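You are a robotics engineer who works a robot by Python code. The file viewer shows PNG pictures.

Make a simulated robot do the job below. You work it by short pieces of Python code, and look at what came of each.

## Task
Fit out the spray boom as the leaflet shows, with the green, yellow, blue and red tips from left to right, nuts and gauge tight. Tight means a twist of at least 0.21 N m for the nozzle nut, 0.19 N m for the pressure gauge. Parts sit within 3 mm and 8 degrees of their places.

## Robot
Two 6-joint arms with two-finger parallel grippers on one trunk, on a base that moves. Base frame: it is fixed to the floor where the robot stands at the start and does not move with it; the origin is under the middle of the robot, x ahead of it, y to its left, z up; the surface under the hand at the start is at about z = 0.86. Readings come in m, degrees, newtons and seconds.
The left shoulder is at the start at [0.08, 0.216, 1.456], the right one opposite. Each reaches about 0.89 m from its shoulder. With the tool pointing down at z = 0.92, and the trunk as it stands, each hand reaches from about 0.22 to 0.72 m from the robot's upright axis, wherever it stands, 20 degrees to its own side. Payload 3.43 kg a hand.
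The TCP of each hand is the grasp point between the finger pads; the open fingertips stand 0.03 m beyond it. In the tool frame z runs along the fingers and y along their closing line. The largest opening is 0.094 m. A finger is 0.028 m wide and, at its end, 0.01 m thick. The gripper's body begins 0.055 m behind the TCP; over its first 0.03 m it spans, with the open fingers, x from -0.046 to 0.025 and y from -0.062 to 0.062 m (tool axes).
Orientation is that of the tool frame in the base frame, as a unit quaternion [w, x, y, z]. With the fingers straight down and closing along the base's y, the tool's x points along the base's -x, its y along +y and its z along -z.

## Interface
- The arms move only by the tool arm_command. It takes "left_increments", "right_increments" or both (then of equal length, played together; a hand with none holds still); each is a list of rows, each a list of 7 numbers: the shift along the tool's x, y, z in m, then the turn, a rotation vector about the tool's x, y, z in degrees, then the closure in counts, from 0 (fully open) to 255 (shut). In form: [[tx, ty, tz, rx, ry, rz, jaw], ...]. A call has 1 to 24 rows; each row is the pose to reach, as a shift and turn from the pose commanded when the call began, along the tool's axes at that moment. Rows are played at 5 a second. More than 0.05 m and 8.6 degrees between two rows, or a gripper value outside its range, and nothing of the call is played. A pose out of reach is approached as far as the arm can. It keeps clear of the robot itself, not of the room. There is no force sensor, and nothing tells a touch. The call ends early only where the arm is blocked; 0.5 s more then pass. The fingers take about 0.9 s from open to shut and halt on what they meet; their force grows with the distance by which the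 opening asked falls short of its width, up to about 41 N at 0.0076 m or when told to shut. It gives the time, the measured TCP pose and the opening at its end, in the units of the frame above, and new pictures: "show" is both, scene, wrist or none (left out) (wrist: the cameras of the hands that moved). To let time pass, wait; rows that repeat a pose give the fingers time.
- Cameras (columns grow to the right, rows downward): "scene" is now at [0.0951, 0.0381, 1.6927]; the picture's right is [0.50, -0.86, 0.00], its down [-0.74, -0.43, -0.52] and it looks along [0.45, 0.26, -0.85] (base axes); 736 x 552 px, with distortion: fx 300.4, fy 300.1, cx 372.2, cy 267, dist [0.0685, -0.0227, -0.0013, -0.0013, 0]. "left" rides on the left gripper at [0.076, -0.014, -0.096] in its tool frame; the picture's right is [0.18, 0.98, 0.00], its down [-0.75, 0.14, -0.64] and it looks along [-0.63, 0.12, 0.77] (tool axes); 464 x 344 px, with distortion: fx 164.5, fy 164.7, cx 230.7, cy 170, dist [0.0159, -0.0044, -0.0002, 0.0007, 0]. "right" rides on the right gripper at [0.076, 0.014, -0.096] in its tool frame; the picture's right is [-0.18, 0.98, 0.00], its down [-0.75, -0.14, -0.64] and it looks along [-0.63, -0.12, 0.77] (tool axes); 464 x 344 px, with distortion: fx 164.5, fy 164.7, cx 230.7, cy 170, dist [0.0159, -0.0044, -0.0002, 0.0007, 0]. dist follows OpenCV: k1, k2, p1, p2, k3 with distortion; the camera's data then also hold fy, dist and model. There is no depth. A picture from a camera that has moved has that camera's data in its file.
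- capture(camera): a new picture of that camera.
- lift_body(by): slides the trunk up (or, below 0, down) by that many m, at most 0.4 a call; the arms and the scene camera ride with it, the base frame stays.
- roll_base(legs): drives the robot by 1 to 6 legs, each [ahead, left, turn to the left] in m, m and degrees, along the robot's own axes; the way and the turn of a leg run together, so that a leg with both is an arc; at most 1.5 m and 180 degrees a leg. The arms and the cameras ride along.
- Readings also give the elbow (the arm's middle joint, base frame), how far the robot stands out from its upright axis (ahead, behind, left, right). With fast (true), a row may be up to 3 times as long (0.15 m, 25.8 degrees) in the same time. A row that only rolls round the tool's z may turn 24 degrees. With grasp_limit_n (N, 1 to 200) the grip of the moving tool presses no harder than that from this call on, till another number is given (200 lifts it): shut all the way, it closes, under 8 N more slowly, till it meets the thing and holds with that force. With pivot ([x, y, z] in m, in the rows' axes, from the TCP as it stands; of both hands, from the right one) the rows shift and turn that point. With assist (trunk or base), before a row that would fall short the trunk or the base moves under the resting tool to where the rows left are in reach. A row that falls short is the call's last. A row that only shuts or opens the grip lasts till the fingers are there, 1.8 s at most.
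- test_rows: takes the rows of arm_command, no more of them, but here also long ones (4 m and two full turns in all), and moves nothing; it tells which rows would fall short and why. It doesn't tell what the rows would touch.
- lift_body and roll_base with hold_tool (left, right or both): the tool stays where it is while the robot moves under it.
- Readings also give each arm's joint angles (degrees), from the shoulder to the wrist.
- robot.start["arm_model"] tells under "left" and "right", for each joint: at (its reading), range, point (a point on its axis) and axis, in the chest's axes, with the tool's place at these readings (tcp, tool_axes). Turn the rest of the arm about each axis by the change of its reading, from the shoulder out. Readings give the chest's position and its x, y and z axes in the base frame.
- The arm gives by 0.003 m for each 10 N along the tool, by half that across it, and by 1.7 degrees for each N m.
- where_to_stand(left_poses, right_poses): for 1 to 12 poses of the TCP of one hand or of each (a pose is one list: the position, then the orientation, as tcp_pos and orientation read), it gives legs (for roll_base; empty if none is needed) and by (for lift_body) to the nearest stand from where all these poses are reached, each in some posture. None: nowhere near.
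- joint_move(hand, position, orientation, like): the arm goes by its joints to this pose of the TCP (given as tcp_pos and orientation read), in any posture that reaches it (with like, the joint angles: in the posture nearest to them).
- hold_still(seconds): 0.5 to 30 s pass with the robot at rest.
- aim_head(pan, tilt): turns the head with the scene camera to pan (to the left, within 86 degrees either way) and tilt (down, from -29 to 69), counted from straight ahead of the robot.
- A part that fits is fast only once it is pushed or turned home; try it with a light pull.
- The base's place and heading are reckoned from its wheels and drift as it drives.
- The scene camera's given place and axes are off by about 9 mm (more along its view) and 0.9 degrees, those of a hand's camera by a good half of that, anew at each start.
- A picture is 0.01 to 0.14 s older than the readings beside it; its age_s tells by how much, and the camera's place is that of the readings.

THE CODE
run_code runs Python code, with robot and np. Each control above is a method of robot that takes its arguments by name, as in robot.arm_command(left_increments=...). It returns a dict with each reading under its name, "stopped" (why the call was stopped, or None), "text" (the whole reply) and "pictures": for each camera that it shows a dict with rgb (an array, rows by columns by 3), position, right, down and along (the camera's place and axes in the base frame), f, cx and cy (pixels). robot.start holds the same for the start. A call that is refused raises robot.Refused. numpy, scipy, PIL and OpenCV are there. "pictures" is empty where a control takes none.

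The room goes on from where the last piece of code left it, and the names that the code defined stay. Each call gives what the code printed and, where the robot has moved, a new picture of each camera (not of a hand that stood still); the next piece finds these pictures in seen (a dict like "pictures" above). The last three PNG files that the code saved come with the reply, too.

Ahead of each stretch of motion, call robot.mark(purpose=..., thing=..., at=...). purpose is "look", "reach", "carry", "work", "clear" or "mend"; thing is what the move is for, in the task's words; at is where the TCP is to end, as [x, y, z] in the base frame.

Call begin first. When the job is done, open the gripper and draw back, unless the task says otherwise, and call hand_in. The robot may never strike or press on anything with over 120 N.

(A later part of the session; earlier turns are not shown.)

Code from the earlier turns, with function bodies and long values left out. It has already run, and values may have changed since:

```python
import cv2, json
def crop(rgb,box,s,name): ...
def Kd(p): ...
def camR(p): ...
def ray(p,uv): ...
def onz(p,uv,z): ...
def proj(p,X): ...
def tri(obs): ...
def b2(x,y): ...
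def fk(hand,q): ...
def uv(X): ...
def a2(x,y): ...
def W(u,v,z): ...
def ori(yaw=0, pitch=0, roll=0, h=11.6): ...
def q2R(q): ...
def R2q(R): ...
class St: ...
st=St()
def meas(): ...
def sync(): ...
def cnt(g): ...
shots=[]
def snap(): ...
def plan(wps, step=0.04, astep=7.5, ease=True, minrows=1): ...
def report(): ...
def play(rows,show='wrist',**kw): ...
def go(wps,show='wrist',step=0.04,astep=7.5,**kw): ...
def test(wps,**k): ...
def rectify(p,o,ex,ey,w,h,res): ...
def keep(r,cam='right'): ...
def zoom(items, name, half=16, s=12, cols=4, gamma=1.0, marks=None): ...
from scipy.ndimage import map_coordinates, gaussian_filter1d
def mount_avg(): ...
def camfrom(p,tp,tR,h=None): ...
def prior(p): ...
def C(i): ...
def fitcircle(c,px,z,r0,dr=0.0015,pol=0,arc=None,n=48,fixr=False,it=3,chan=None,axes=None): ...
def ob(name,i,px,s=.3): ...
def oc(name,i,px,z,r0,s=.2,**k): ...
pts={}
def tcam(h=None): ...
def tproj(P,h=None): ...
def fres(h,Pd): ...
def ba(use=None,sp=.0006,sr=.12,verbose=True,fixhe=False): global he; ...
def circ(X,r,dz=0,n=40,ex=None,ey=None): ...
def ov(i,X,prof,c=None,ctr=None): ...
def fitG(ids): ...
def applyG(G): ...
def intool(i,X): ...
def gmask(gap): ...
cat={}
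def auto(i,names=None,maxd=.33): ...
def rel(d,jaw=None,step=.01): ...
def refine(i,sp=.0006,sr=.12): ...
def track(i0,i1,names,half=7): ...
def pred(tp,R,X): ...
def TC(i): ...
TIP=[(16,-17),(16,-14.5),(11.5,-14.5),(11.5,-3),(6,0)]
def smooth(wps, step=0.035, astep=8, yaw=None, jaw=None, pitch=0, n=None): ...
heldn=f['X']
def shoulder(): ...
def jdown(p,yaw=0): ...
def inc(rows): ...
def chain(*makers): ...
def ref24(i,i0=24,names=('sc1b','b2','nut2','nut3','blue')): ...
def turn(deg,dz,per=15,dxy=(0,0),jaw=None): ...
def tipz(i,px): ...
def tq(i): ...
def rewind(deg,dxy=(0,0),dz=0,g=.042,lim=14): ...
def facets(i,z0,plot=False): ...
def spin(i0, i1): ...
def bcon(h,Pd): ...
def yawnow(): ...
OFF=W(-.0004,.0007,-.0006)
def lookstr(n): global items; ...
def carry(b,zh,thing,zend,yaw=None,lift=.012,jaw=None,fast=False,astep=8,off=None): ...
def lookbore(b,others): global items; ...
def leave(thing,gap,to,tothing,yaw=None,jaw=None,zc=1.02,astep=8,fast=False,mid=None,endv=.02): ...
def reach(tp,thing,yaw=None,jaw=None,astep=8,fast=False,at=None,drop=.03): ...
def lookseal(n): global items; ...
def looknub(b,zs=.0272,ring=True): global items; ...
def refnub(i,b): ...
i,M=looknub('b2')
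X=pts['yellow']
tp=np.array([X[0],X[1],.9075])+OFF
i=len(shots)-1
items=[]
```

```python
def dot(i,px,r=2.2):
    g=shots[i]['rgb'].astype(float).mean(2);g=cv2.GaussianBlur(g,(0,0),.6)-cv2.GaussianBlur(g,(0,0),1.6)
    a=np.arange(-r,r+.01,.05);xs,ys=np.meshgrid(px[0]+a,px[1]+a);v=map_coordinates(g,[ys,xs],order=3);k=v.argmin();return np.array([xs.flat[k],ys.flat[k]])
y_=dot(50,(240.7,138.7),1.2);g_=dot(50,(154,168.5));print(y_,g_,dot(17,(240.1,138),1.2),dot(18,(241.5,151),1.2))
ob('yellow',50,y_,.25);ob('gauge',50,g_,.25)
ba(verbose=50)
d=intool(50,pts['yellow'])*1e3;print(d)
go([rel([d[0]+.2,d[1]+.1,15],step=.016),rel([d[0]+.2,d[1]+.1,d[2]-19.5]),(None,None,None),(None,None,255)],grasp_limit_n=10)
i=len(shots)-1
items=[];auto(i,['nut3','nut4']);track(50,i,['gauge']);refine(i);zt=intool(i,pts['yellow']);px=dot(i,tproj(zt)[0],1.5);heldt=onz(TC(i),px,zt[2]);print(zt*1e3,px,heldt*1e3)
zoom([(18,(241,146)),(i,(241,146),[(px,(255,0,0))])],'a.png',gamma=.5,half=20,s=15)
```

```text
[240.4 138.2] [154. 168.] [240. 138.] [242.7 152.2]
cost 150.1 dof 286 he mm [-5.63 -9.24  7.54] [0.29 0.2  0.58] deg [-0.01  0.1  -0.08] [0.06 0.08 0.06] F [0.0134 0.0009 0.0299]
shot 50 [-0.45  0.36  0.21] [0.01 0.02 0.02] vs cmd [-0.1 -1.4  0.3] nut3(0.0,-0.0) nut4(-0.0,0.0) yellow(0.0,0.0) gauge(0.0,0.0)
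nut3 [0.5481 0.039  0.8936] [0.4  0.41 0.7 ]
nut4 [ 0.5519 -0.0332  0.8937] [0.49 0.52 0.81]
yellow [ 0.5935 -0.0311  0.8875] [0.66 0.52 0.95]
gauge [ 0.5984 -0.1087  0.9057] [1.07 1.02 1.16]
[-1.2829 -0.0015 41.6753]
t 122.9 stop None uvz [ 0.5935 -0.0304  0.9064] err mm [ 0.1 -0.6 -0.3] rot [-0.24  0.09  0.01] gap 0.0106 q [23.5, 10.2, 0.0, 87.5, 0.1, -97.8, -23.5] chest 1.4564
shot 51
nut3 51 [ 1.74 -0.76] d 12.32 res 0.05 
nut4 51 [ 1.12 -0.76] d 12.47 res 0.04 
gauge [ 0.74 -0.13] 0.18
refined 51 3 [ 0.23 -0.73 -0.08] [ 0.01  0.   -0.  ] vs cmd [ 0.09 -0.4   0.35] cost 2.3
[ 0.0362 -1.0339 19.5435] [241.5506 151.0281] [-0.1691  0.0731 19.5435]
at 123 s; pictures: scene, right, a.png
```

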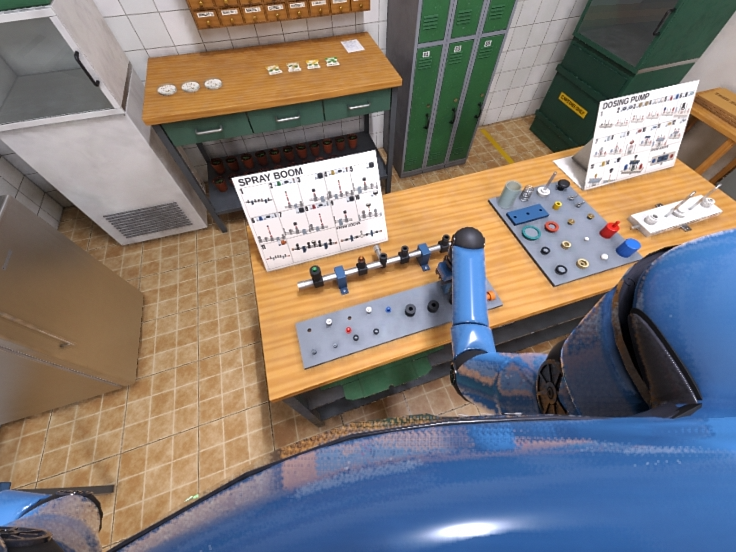

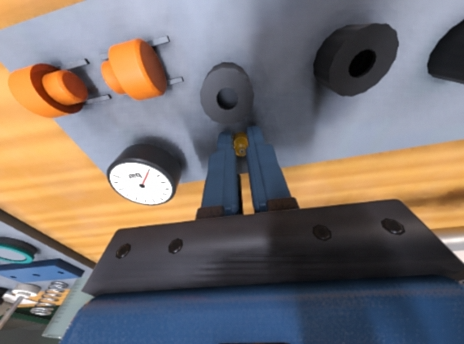

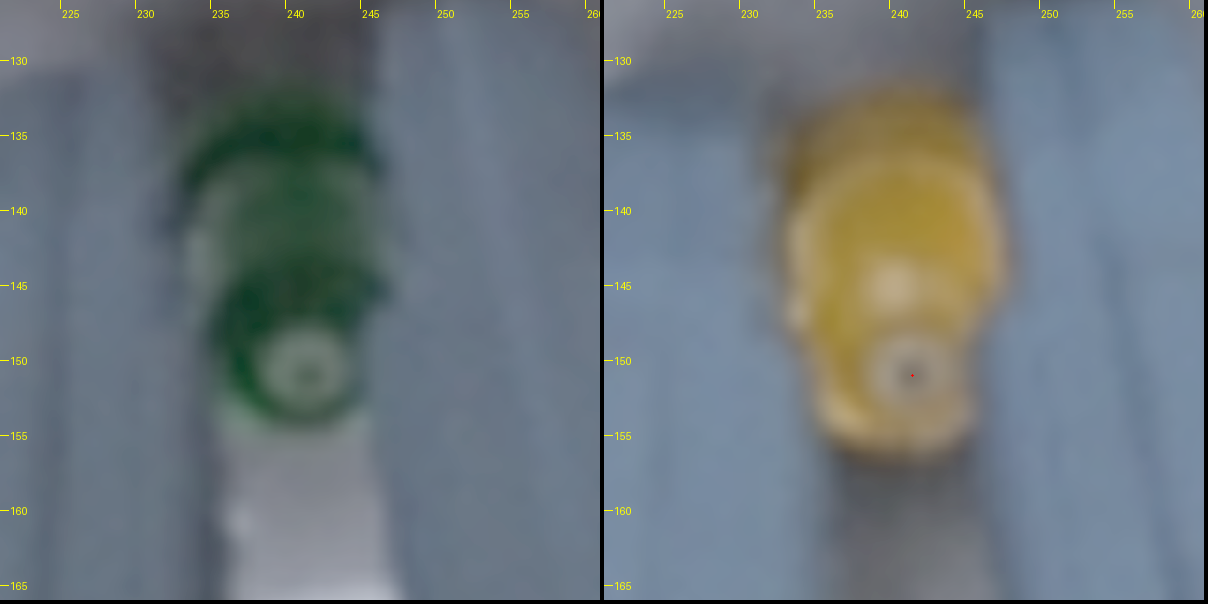

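```python
carry('b2',1.0115,'yellow tip',.999,off=W(.0003,.0003,-.0003))
i,M=looknub('b2',ring=False);refnub(19,'b1')
zoom([(19,(240,138)),(i,(240,138),M)],'a.png',gamma=.5,half=20,s=15);zoom(items,'b.png',gamma=.6,s=9,cols=5)
```

```text
clear [(133, -20), (97, -8), (65, 3), (36, 7), (7, 6), (0, 0)] j6 111.5
t 125.8 stop None uvz [0.7221 0.2074 1.0124] err mm [-0.6 -1.7  1.2] rot [-0.02  0.23  0.12] gap 0.0105 q [-7.9, 28.5, 0.0, 79.3, 0.2, -108.0, 7.9] chest 1.4564
shot 52
b3 52 [-0.95  0.44] d 10.54 res 0.12 
g 52 [-0.12 -0.14] d 13.0 res 0.11 
refined 52 2 [ 0.3  -0.02 -0.6 ] [0.09 0.   0.01] vs cmd [-0.71 -1.81  0.8 ] cost 5.2
b2 by others [-0.6251  1.3319 55.3966]
flange [-1.4513  0.8163 55.0917] [240.66 131.21] 0.07628895158226712
ref 19 [-0.1379 -0.2078 54.4136] [239.41 130.46]
at 126 s; pictures: scene, right, a.png, b.png
```

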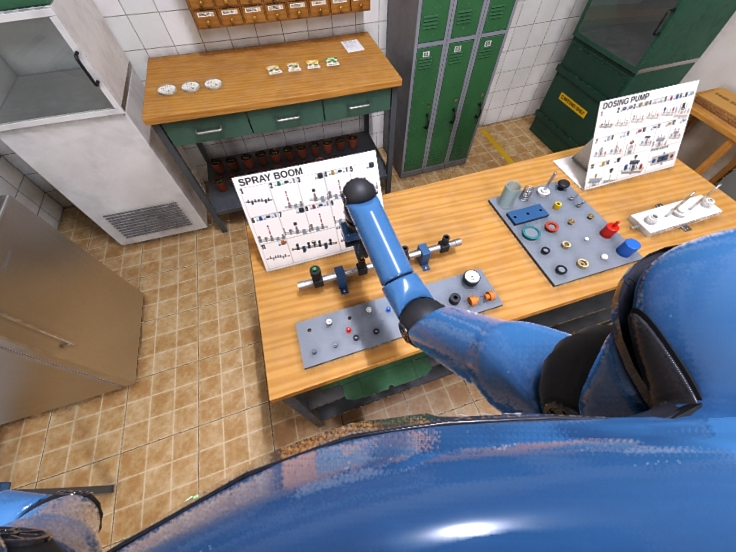

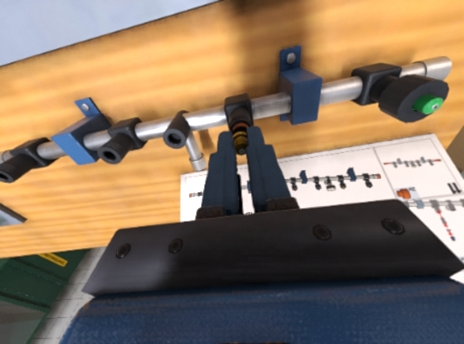

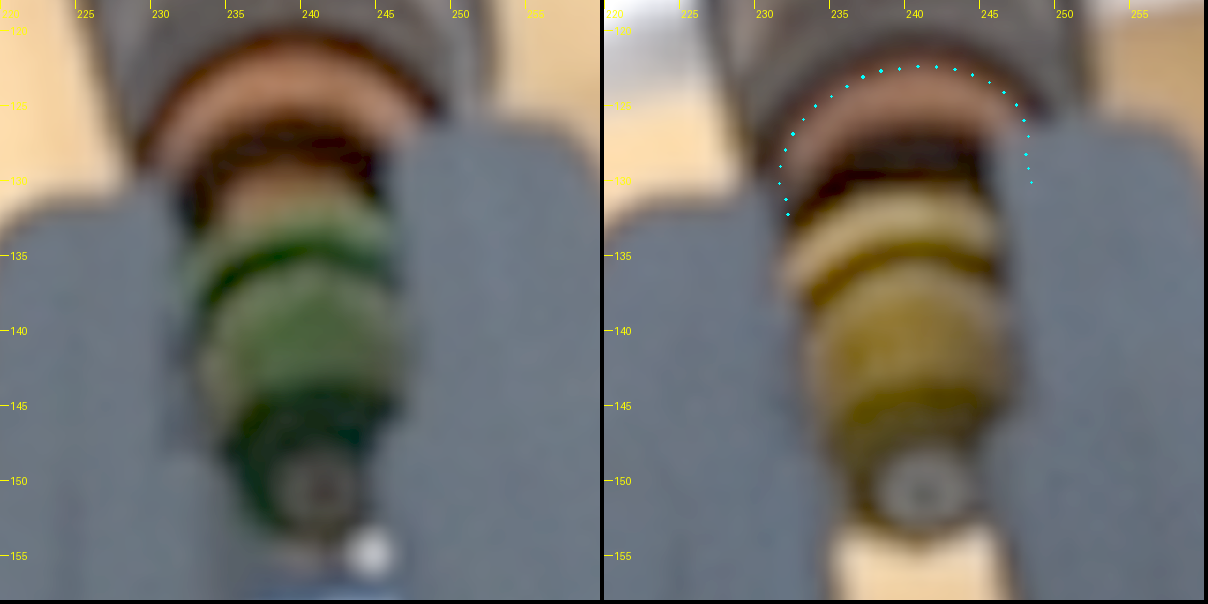

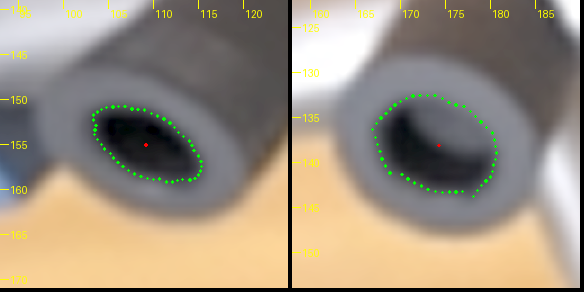

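```python
go([rel([-1.0,.3,4.5],step=.0025)])
i,M=looknub('b2',ring=False)
zoom([(i-1,(240,138)),(i,(240,138),M)],'a.png',gamma=.5,half=20,s=15)
```

```text
t 126.5 stop None uvz [0.7231 0.2074 1.0066] err mm [-0.6 -2.  -0.1] rot [-0.14  0.22  0.01] gap 0.0105 q [-7.9, 28.5, 0.0, 78.4, 0.2, -107.0, 7.9] chest 1.4563
shot 53
b3 53 [0.47 0.42] d 10.32 res 0.23 
g 53 [ 0.85 -0.07] d 13.17 res 0.17 REJ
refined 53 1 [-0.38 -0.15 -0.04] [-0.    0.01 -0.04] vs cmd [-1.11 -0.8   0.37] cost 0.6
b2 by others [-0.017   0.0168 50.47  ]
flange [-0.6544  0.098  50.1677] [240.   133.03] 0.08365064457648508
at 127 s; pictures: scene, right, a.png
```

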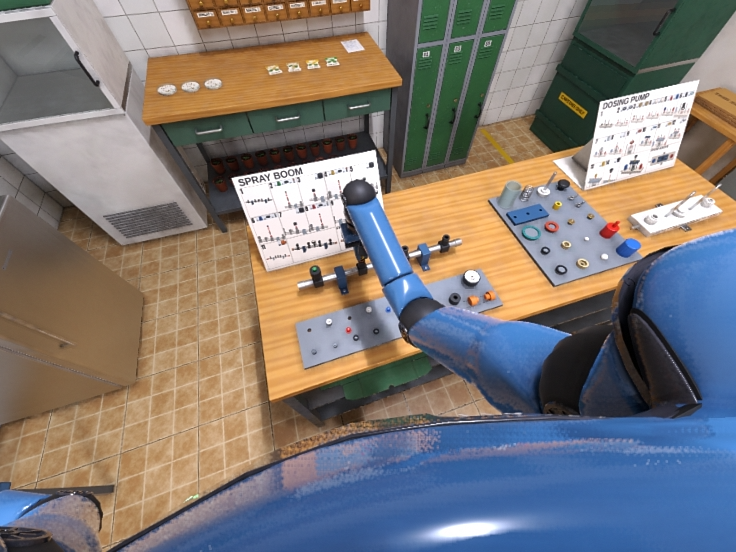

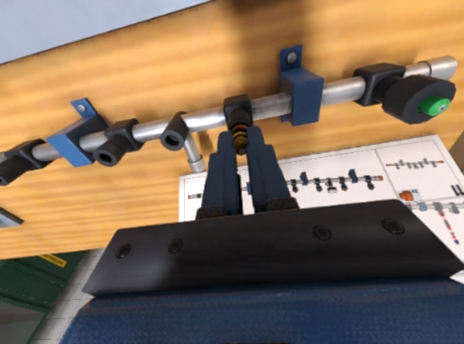

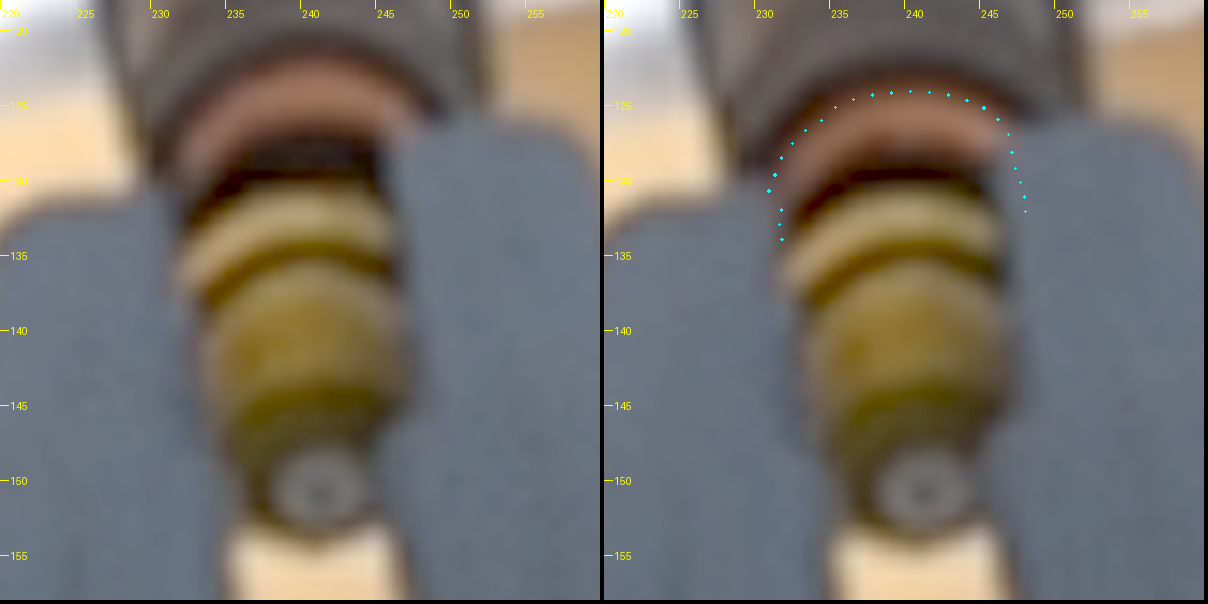

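```python
go([rel([-.3,0,1.5]),rel([-.3,0,7.6],step=.002)])
i,M=looknub('b2',ring=False)
zoom([(20,(240,138)),(i,(240,138))],'a.png',gamma=.5,half=20,s=15)
```

```text
t 127.9 stop None uvz [0.7242 0.2086 0.9991] err mm [ 0.3 -0.8  0. ] rot [-0.13  0.1   0.12] gap 0.0105 q [-7.9, 28.4, 0.0, 77.2, 0.2, -105.7, 7.9] chest 1.4564
shot 54
b3 54 [1.21 0.56] d 10.66 res 0.18 
g 54 [1.41 0.21] d 12.85 res 0.12 
refined 54 2 [-0.45 -1.05 -0.1 ] [ 0.01  0.01 -0.04] vs cmd [-0.14 -1.72 -0.09] cost 4.9
b2 by others [ 1.3834  0.9651 42.4103]
flange [ 0.4657  0.2775 42.106 ] [240.41 136.17] 0.22609938021473042
at 128 s; pictures: scene, right, a.png
```

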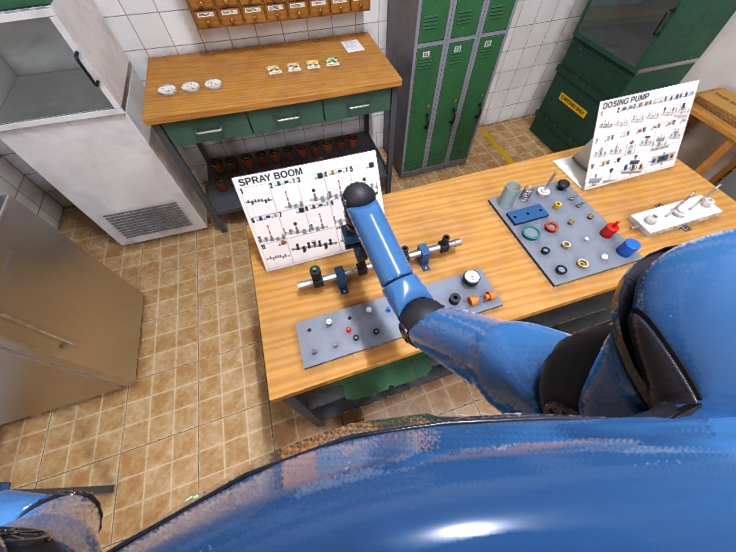

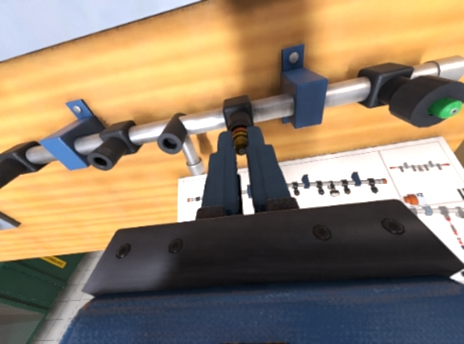

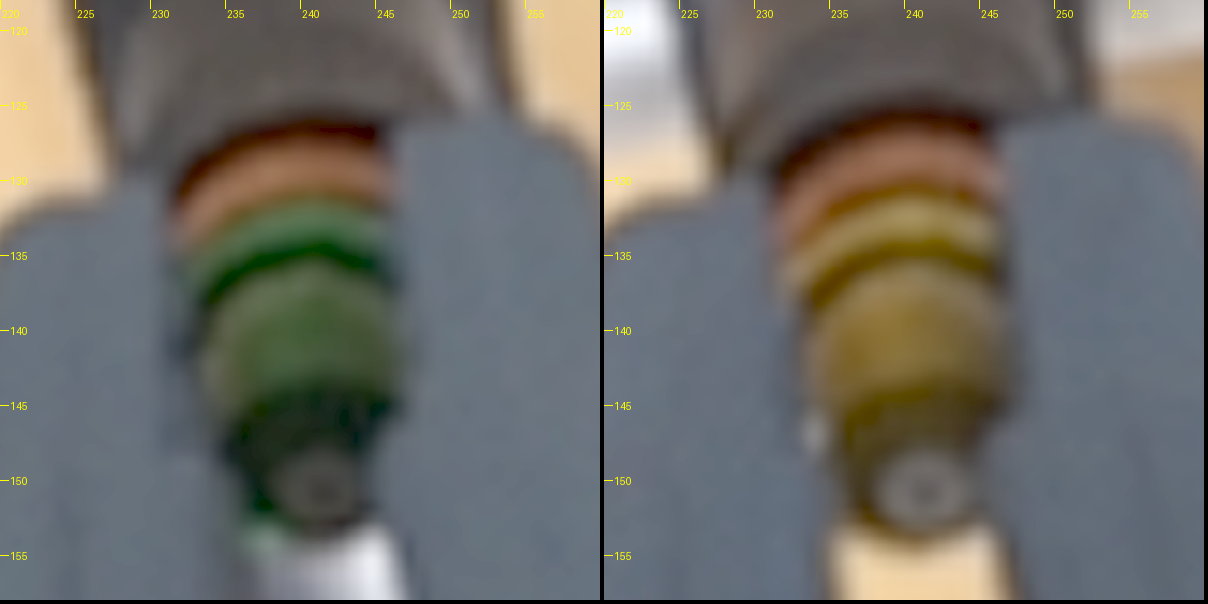

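```python
def getnut(n,i_prev=None,yaw=None):
    global items,heldn
    X=pts[n];tp=np.array([X[0],X[1],.9068])+W(0,.001,-.0005)
    reach(tp,'nozzle nut',yaw=yaw,jaw=cnt(.046),drop=.05)
    i=len(shots)-1;items=[];auto(i);refine(i)
    d=intool(i,pts[n]);f=fitcircle(TC(i),d,0,.006,pol=1);print(n,d*1e3,f['X']*1e3,f['r'],f['res']);heldn=f['X']
    zoom(items+[(i,f['px'],[(f['E'],(0,255,0))])],'a.png',gamma=.6,s=9,cols=5)
i=leave('yellow tip',.026,None,None,zc=1.024)
zoom([(21,(240,128)),(i,(240,128))],'c.png',gamma=.6,half=20,s=12)
items=[];auto(i);refine(i);px=dot(i,proj(C(i),pts['b2']+[0,0,.0242])[0],1.5);print('tip top',px,uv(onz(C(i),px,pts['b2'][2]+.0242)-pts['b2'])*1e3)
getnut('nut2')
```

```text
t 129.5 stop None uvz [0.7248 0.2093 1.0254] err mm [ 0.8 -0.1  1.4] rot [-0.13  0.1   0.01] gap 0.0255 q [-7.9, 29.1, 0.0, 80.5, 0.2, -109.6, 7.9] chest 1.4563
shot 55
b3 55 [1.2  1.14] d 10.32 res 0.27 
g 55 [1.72 0.57] d 13.35 res 0.1 REJ
refined 55 1 [-1.1  -0.37 -0.06] [-0.02  0.04 -0.09] vs cmd [-0.47 -0.46  0.79] cost 4.4
tip top [239.9912 135.7883] [ 1.1326  0.1877 24.2   ]
t 131.8 stop None uvz [0.5542 0.1085 0.9064] err mm [-1.8 -1.3  0.1] rot [-0.13  0.1   0.12] gap 0.0459 q [4.8, -1.2, 0.0, 101.1, 0.2, -99.9, -4.7] chest 1.4563
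shot 56
wh2 56 [ 0.15 -0.89] d 16.82 res 0.08 
s4 56 [-0.2  -2.12] d 7.23 res 0.07 
nut2 56 [-1.29 -1.61] d 11.82 res 0.1 
nut3 56 [-1.19 -1.21] d 11.98 res 0.05 
nut4 56 [-1.67 -1.18] d 12.03 res 0.08 
refined 56 5 [1.21 0.58 0.16] [-0.04  0.03  0.01] vs cmd [-0.36 -1.02 -0.11] cost 9.5
nut2 [-0.387  -0.0174 12.4833] [-0.0401 -0.1827 12.4833] 0.0058987960348732445 0.11590354470766817
at 132 s; pictures: scene, right, c.png, a.png
```

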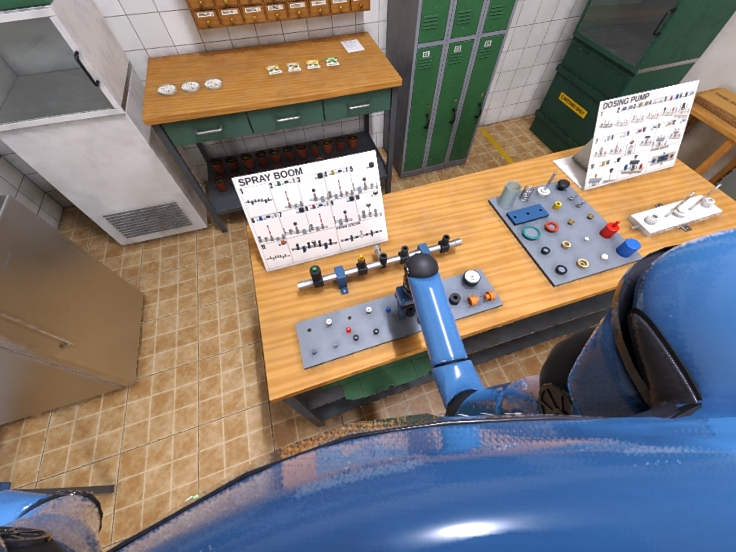

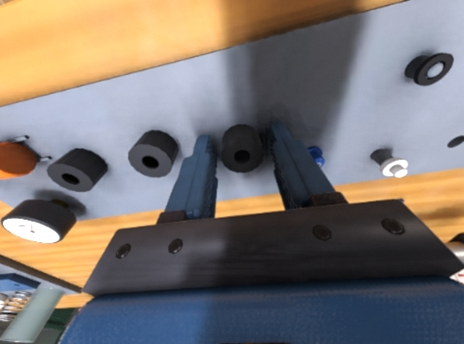

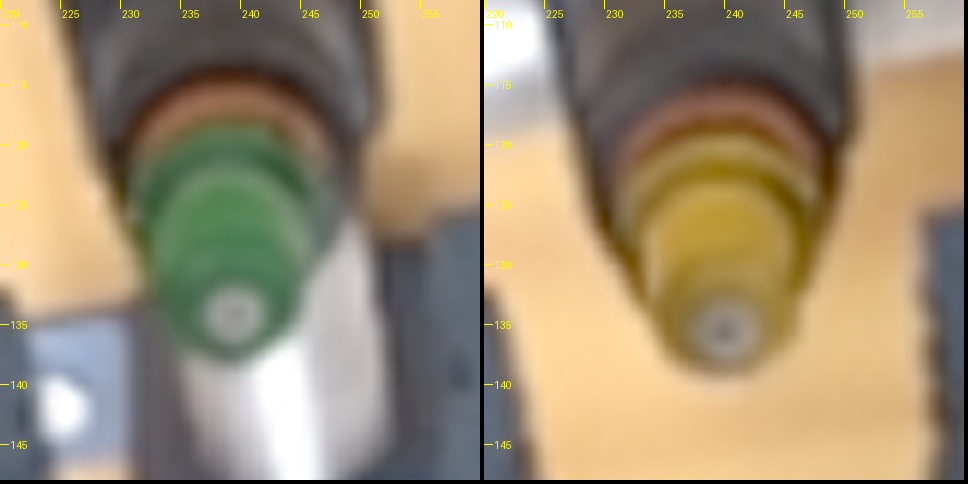

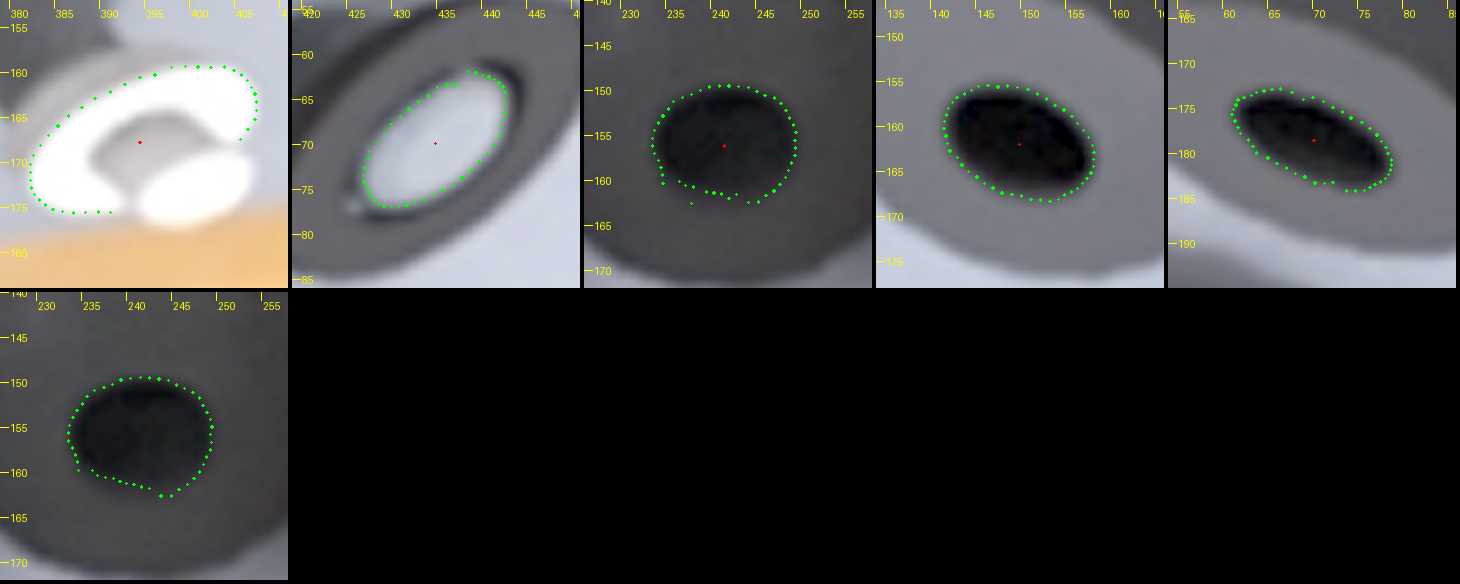

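```python
go([(None,None,255)],grasp_limit_n=16,show=None)
cat.pop('nut2');cat['g']['r0']=.0065
carry('b2',1.027,'nozzle nut',.985,yaw=(0,175),fast=True,astep=15,off=W(.0007,.0008,-.0003))
def looknut(b):
    global items
    i=len(shots)-1;items=[];auto(i)
    for n,r_ in (('sc1b',.0042),('sc2b',.0042)):
        if n in pts:
            q=proj(C(i),pts[n])[0]
            if 8<q[0]<456 and 8<q[1]<120: oc(n,i,pts[n],0,r_,pol=-1,s=.4)
    refine(i)
    g=fitcircle(C(i),pts[b]+[0,0,.0003],0,.0087,chan=(1,0,-1) if b in('b1','b2') else (1,1,1),pol=-1,arc=[(105,255)],fixr=True)
    n_=fitcircle(TC(i),heldn,0,.0157,pol=1,arc=[(-60,60)],fixr=True)
    print(b,intool(i,pts[b])*1e3,'flange',intool(i,g['X'])*1e3,'nut',n_['X']*1e3)
    o=ov(i,pts[b],[(20.6,0),(17.5,0),(16,7.2)],ctr=(240,140));o[2].append((g['E'],(255,0,0)))
    zoom([(24,(240,140)),o],'a.png',gamma=.5,half=32,s=11);zoom(items,'b.png',gamma=.6,s=9,cols=5)
looknut('b2')
g=fitcircle(C(24),pts['b1']+[0,0,.0003],0,.0087,chan=(1,0,-1),pol=-1,arc=[(105,255)],fixr=True);print('ref',intool(24,pts['b1'])*1e3,intool(24,g['X'])*1e3)
```

```text
t 133.2 stop None uvz [0.5559 0.1085 0.9066] err mm [-0.2 -1.2  0.3] rot [-0.13  0.1   0.12] gap 0.0313 q [4.7, -1.2, 0.0, 101.1, 0.1, -100.0, -4.7] chest 1.4563
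clear [(59, -11), (43, -5), (27, -1), (10, 2), (1, 4), (0, 0)] j6 113.3
t 137.1 stop None uvz [0.722  0.2089 1.0273] err mm [-1.1 -0.8  0.6] rot [-0.01  0.11 -0.05] gap 0.0313 q [-8.1, 29.0, 0.0, 81.2, -0.1, -110.2, -167.0] chest 1.4564
shot 57
b3 57 [ 1.69 -0.16] d 12.31 res 0.13 
g 57 [-0.3  1. ] d 14.54 res 0.09 
wh2 57 [ 0.29 -0.28] d 17.21 res 0.47 REJ
sc1b 57 [180.81  86.63] d 9.93 res 0.13 [0.7546 0.2796 0.8664]
refined 57 3 [-0.03 -0.21 -1.19] [ 0.12  0.02 -0.09] vs cmd [-1.12 -1.42  0.06] cost 20.1
b2 [ 0.2676 -0.6357 70.1615] flange [ 0.8444 -0.751  69.8623] nut [ 0.1205 -0.0598 12.4833]
ref [ 0.817   0.1387 70.4069] [ 0.22    0.1368 70.1069]
at 137 s; pictures: scene, right, a.png, b.png
```

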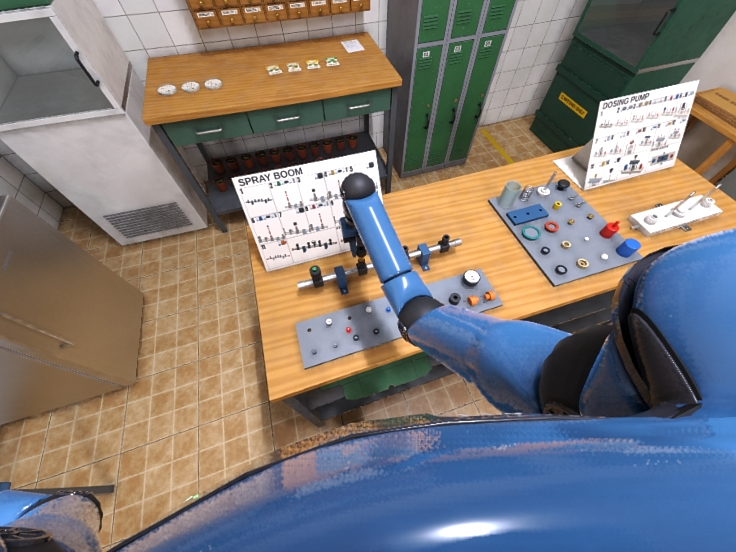

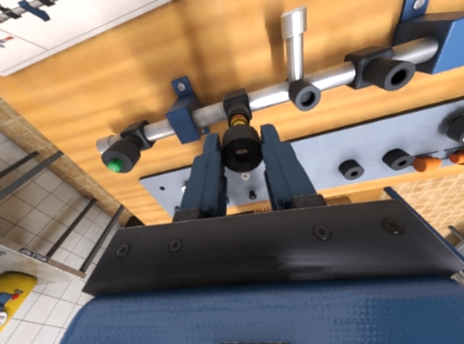

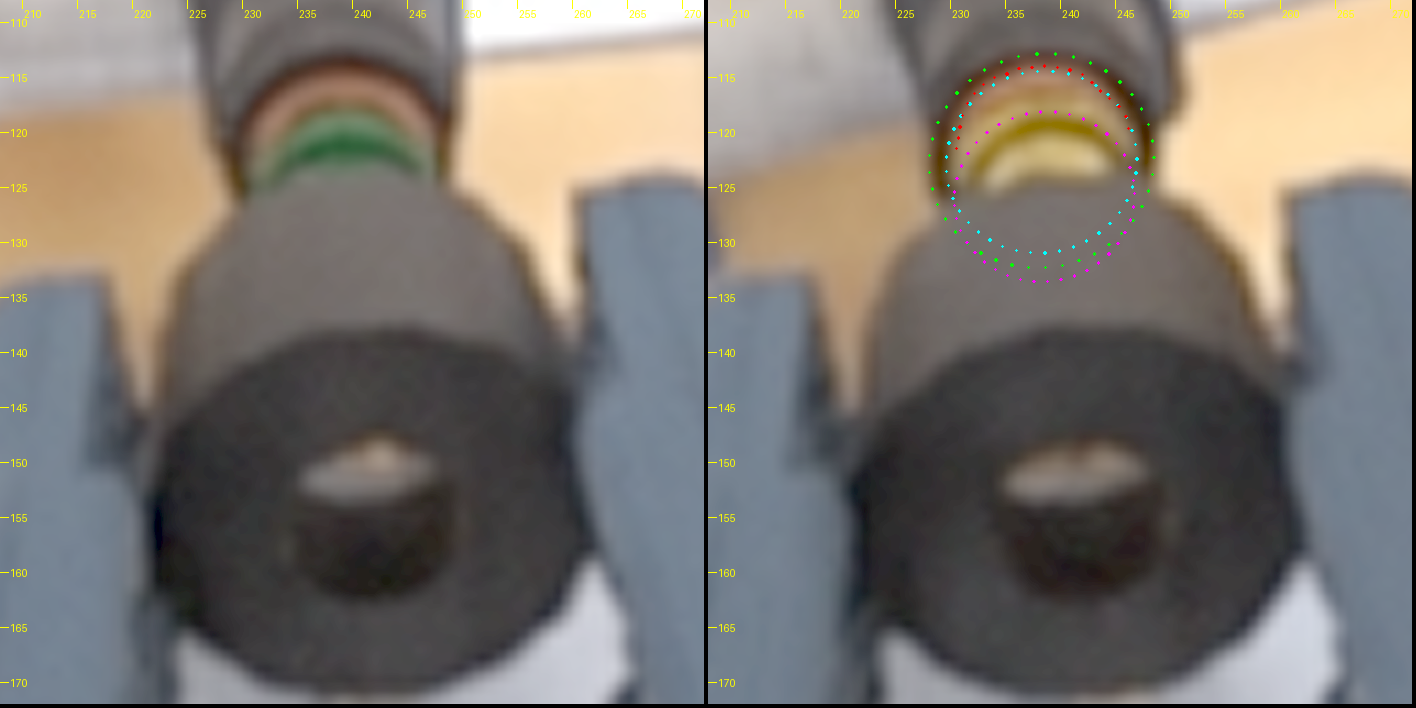

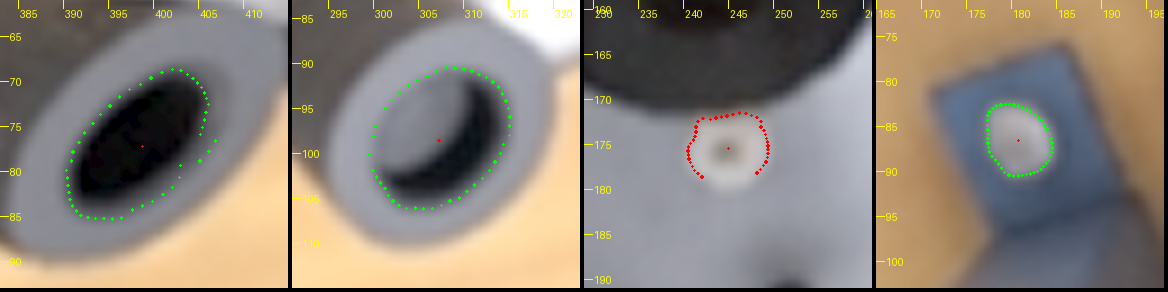

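```python
go([rel([.6,-.2,12],step=.012),rel([.6,-.2,27],step=.008),rel([.6,-.2,39.5],step=.0025)])
i=len(shots)-1;tq(i)
zoom([(25,(240,145)),(i,(240,145))],'a.png',gamma=.5,half=32,s=11)
```

```text
t 139.2 stop None uvz [0.723  0.2084 0.9875] err mm [-0.7 -1.4  0.3] rot [-0.11 -0.01  0.06] gap 0.0314 q [-8.1, 27.9, 0.0, 75.7, -0.1, -103.6, -166.9] chest 1.4563
shot 58
twist lag deg: cam 0.05 tcp 0.06  j7 lag 0.0  dz mm -0.35
at 139 s; pictures: scene, right, a.png
```

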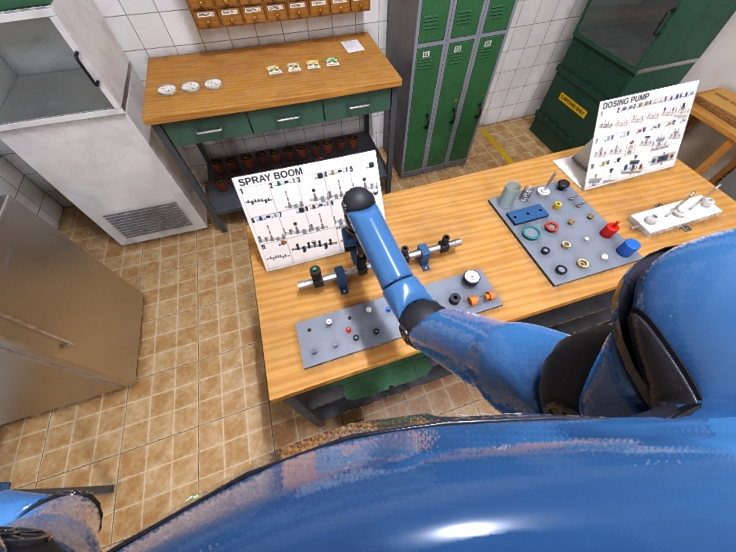

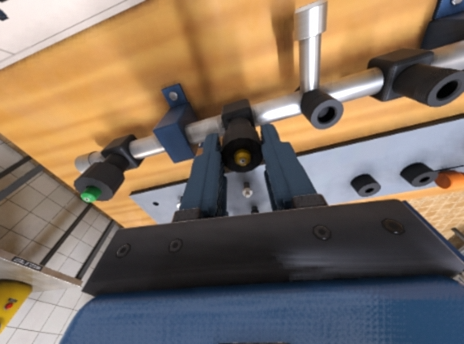

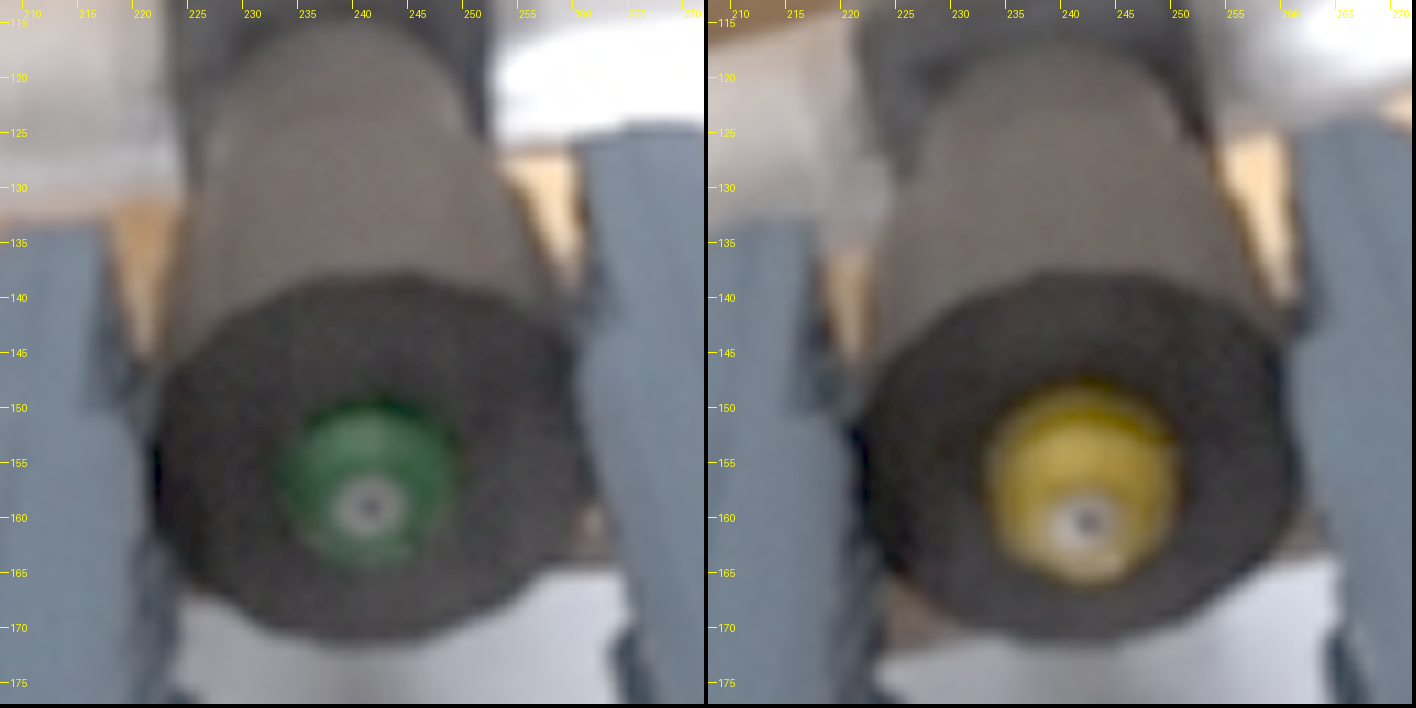

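```python
def rundown(dxy=(0,0)):
    robot.mark(purpose='work',thing='nozzle nut',at=(st.p-[0,0,.008]).tolist())
    play(chain(lambda:turn(16,2.8,per=8,dxy=dxy),lambda:turn(319,1.1,per=20)),fast=True)
    i=len(shots)-1;tq(i);facets(i,.0128)
    return i
i1=rundown(dxy=(-.6,-.3))
zoom([(28,(240,145)),(i1,(240,145))],'a.png',gamma=.5,half=32,s=11)
```

```text
t 143.2 stop None uvz [0.7236 0.2085 0.9841] err mm [ 0.5 -1.1  0.8] rot [-0.03  0.11  0.13] gap 0.0313 q [-8.0, 27.8, 0.0, 75.5, 0.1, -103.2, 168.0] chest 1.4564
shot 59
twist lag deg: cam 0.08 tcp 0.13  j7 lag 0.0  dz mm 1.24
59 0.0313 [-0.14 -0.03 12.8 ] 31.3 n12 0.02@-14.6  n14 0.02@0.5  n16 0.11@1.9  n18 0.09@1.6  n20 0.03@-7.4
at 143 s; pictures: scene, right, a.png
```

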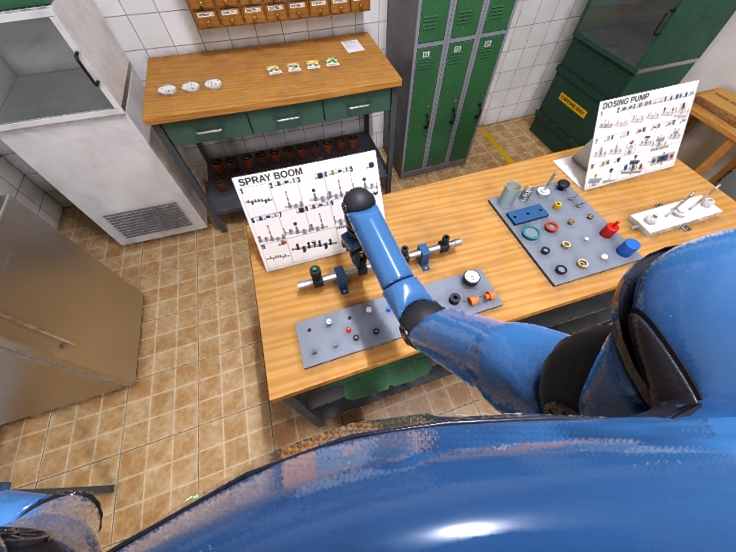

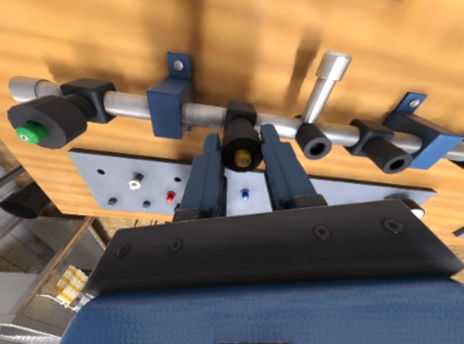

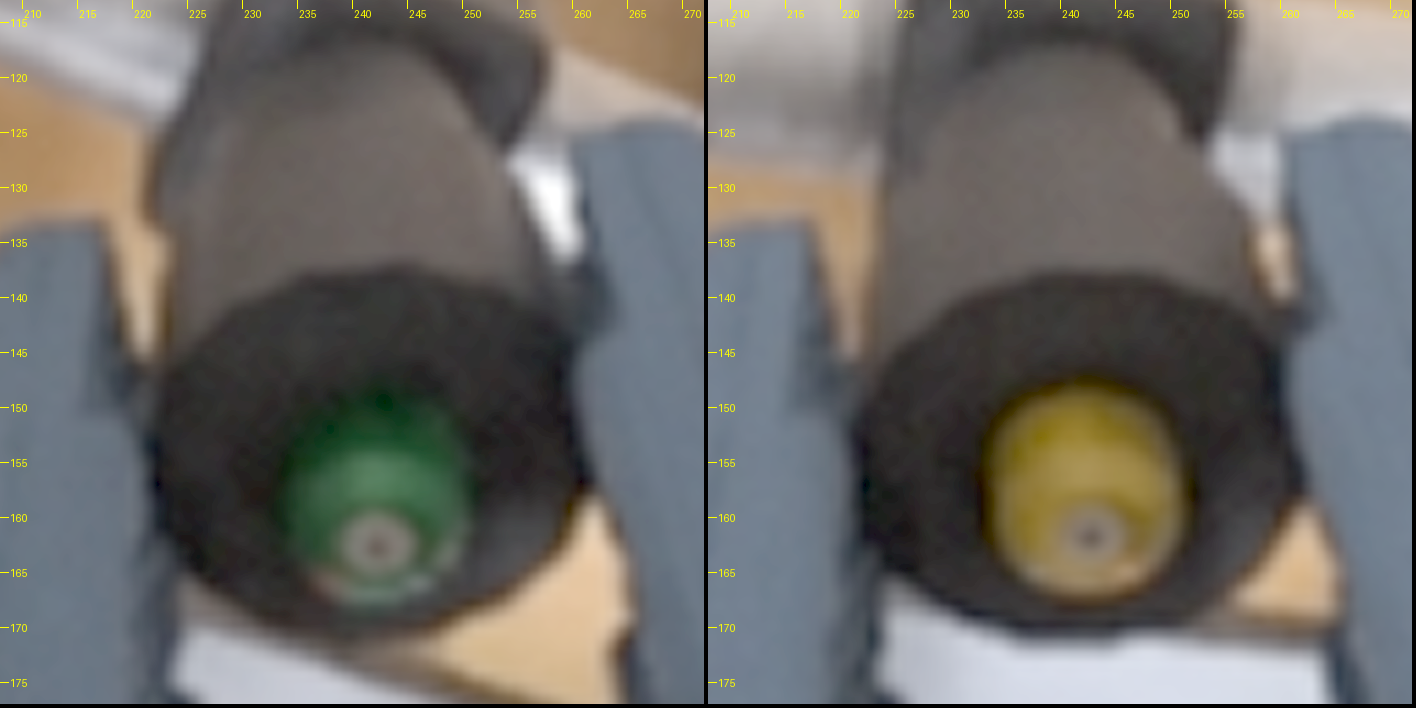

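```python
def stroke(feed=1.3,lim=16,dz=0,deg=335):
    rewind(335,lim=lim,dz=dz)
    play(turn(deg,feed,per=20),fast=True)
    i=len(shots)-1;tq(i);facets(i,.011);return i
i2=stroke(dz=1.0)
zoom([(i1,(240,145)),(i2,(240,145))],'a.png',gamma=.5,half=32,s=11)
```

```text
t 148.2 stop None uvz [0.7226 0.2086 0.9823] err mm [-0.5 -1.   0. ] rot [ 0.    0.   -0.28] gap 0.0313 q [-8.0, 27.8, 0.0, 75.1, 0.0, -103.0, -167.3] chest 1.4564
t 152.0 stop None uvz [0.7227 0.2077 0.9822] err mm [-0.4 -1.8  1.2] rot [ 0.03 -0.11  0.02] gap 0.0312 q [-8.0, 27.8, 0.0, 74.8, 0.0, -102.8, 168.0] chest 1.4564
shot 60
twist lag deg: cam 0.04 tcp 0.02  j7 lag 0.0  dz mm 0.53
60 0.0312 [-0.18 -0.03 11.  ] 31.2 n12 0.03@-8.5  n14 0.07@-1.0  n16 0.13@-0.1  n18 0.08@0.3  n20 0.04@7.3
at 152 s; pictures: scene, right, a.png
```

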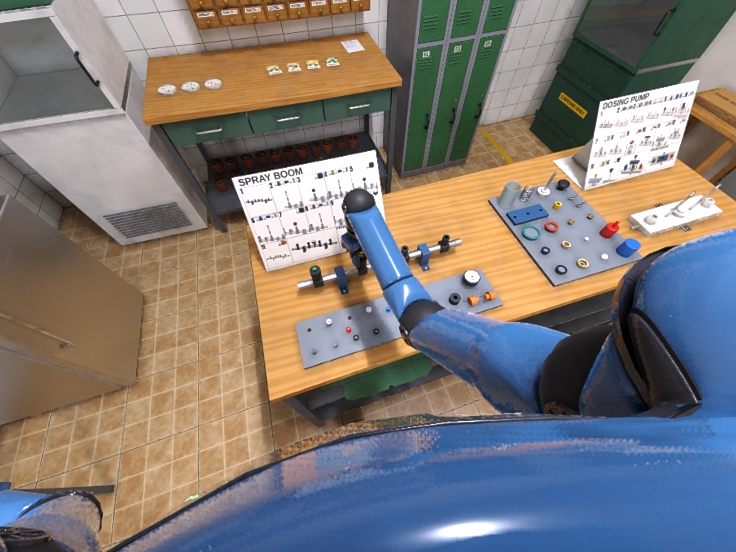

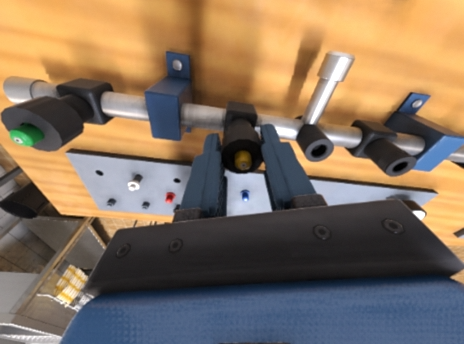

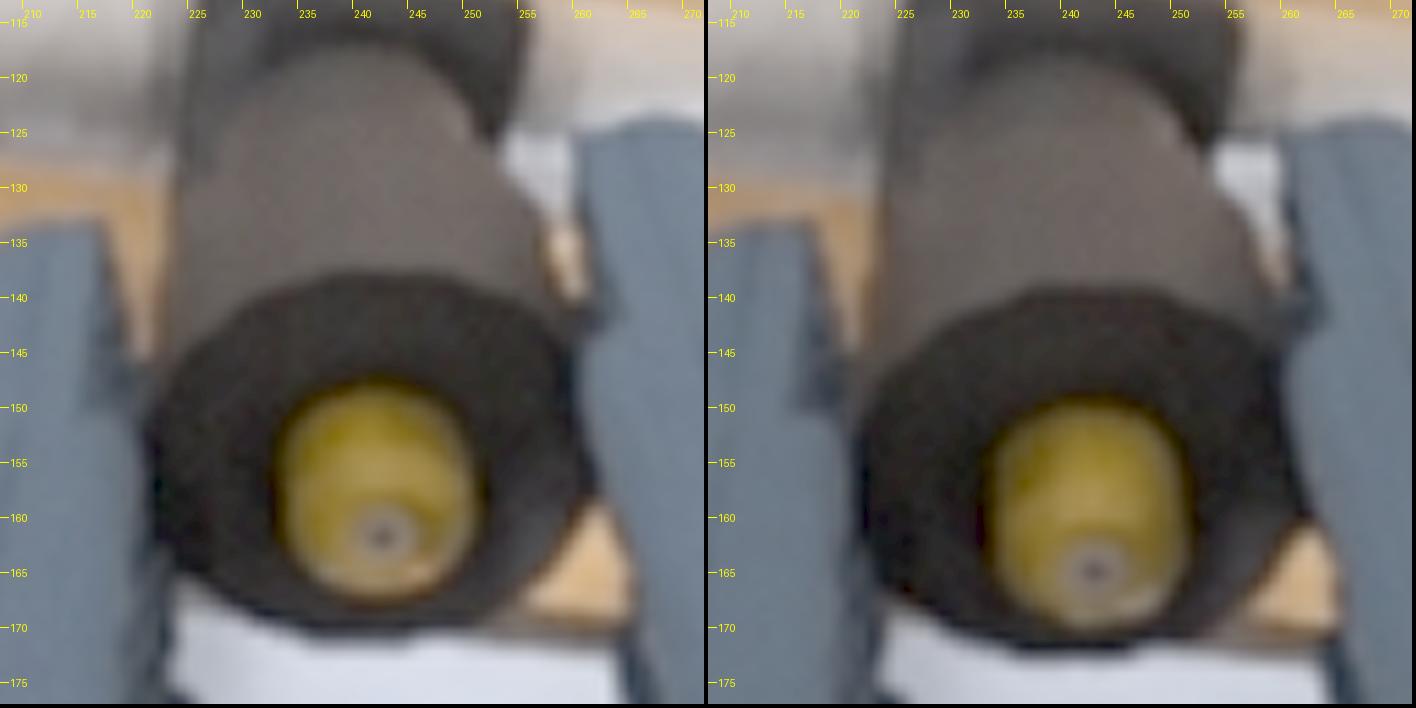

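```python
i3=stroke(dz=0.3)
zoom([(i2,(240,145)),(i3,(240,145))],'a.png',gamma=.5,half=32,s=11)
```

```text
t 157.2 stop None uvz [0.7242 0.2091 0.9822] err mm [ 1.2 -0.4  1.5] rot [ 0.01 -0.11 -0.05] gap 0.0305 q [-8.0, 27.9, 0.0, 74.7, 0.1, -102.7, -167.1] chest 1.4563
t 161.1 stop None uvz [0.7234 0.2101 0.9797] err mm [0.3 0.6 0.3] rot [ 0.19  0.17 -0.09] gap 0.0305 q [-7.9, 27.6, 0.0, 74.9, 0.3, -102.3, 167.9] chest 1.4564
shot 61
twist lag deg: cam 0.02 tcp -0.09  j7 lag 0.0  dz mm -0.12
61 0.0305 [-0.98 -0.15 11.  ] 31.4 n12 0.03@-10.2  n14 0.14@-2.5  n16 0.12@-2.9  n18 0.08@-4.4  n20 0.03@3.7
at 161 s; pictures: scene, a.png
```

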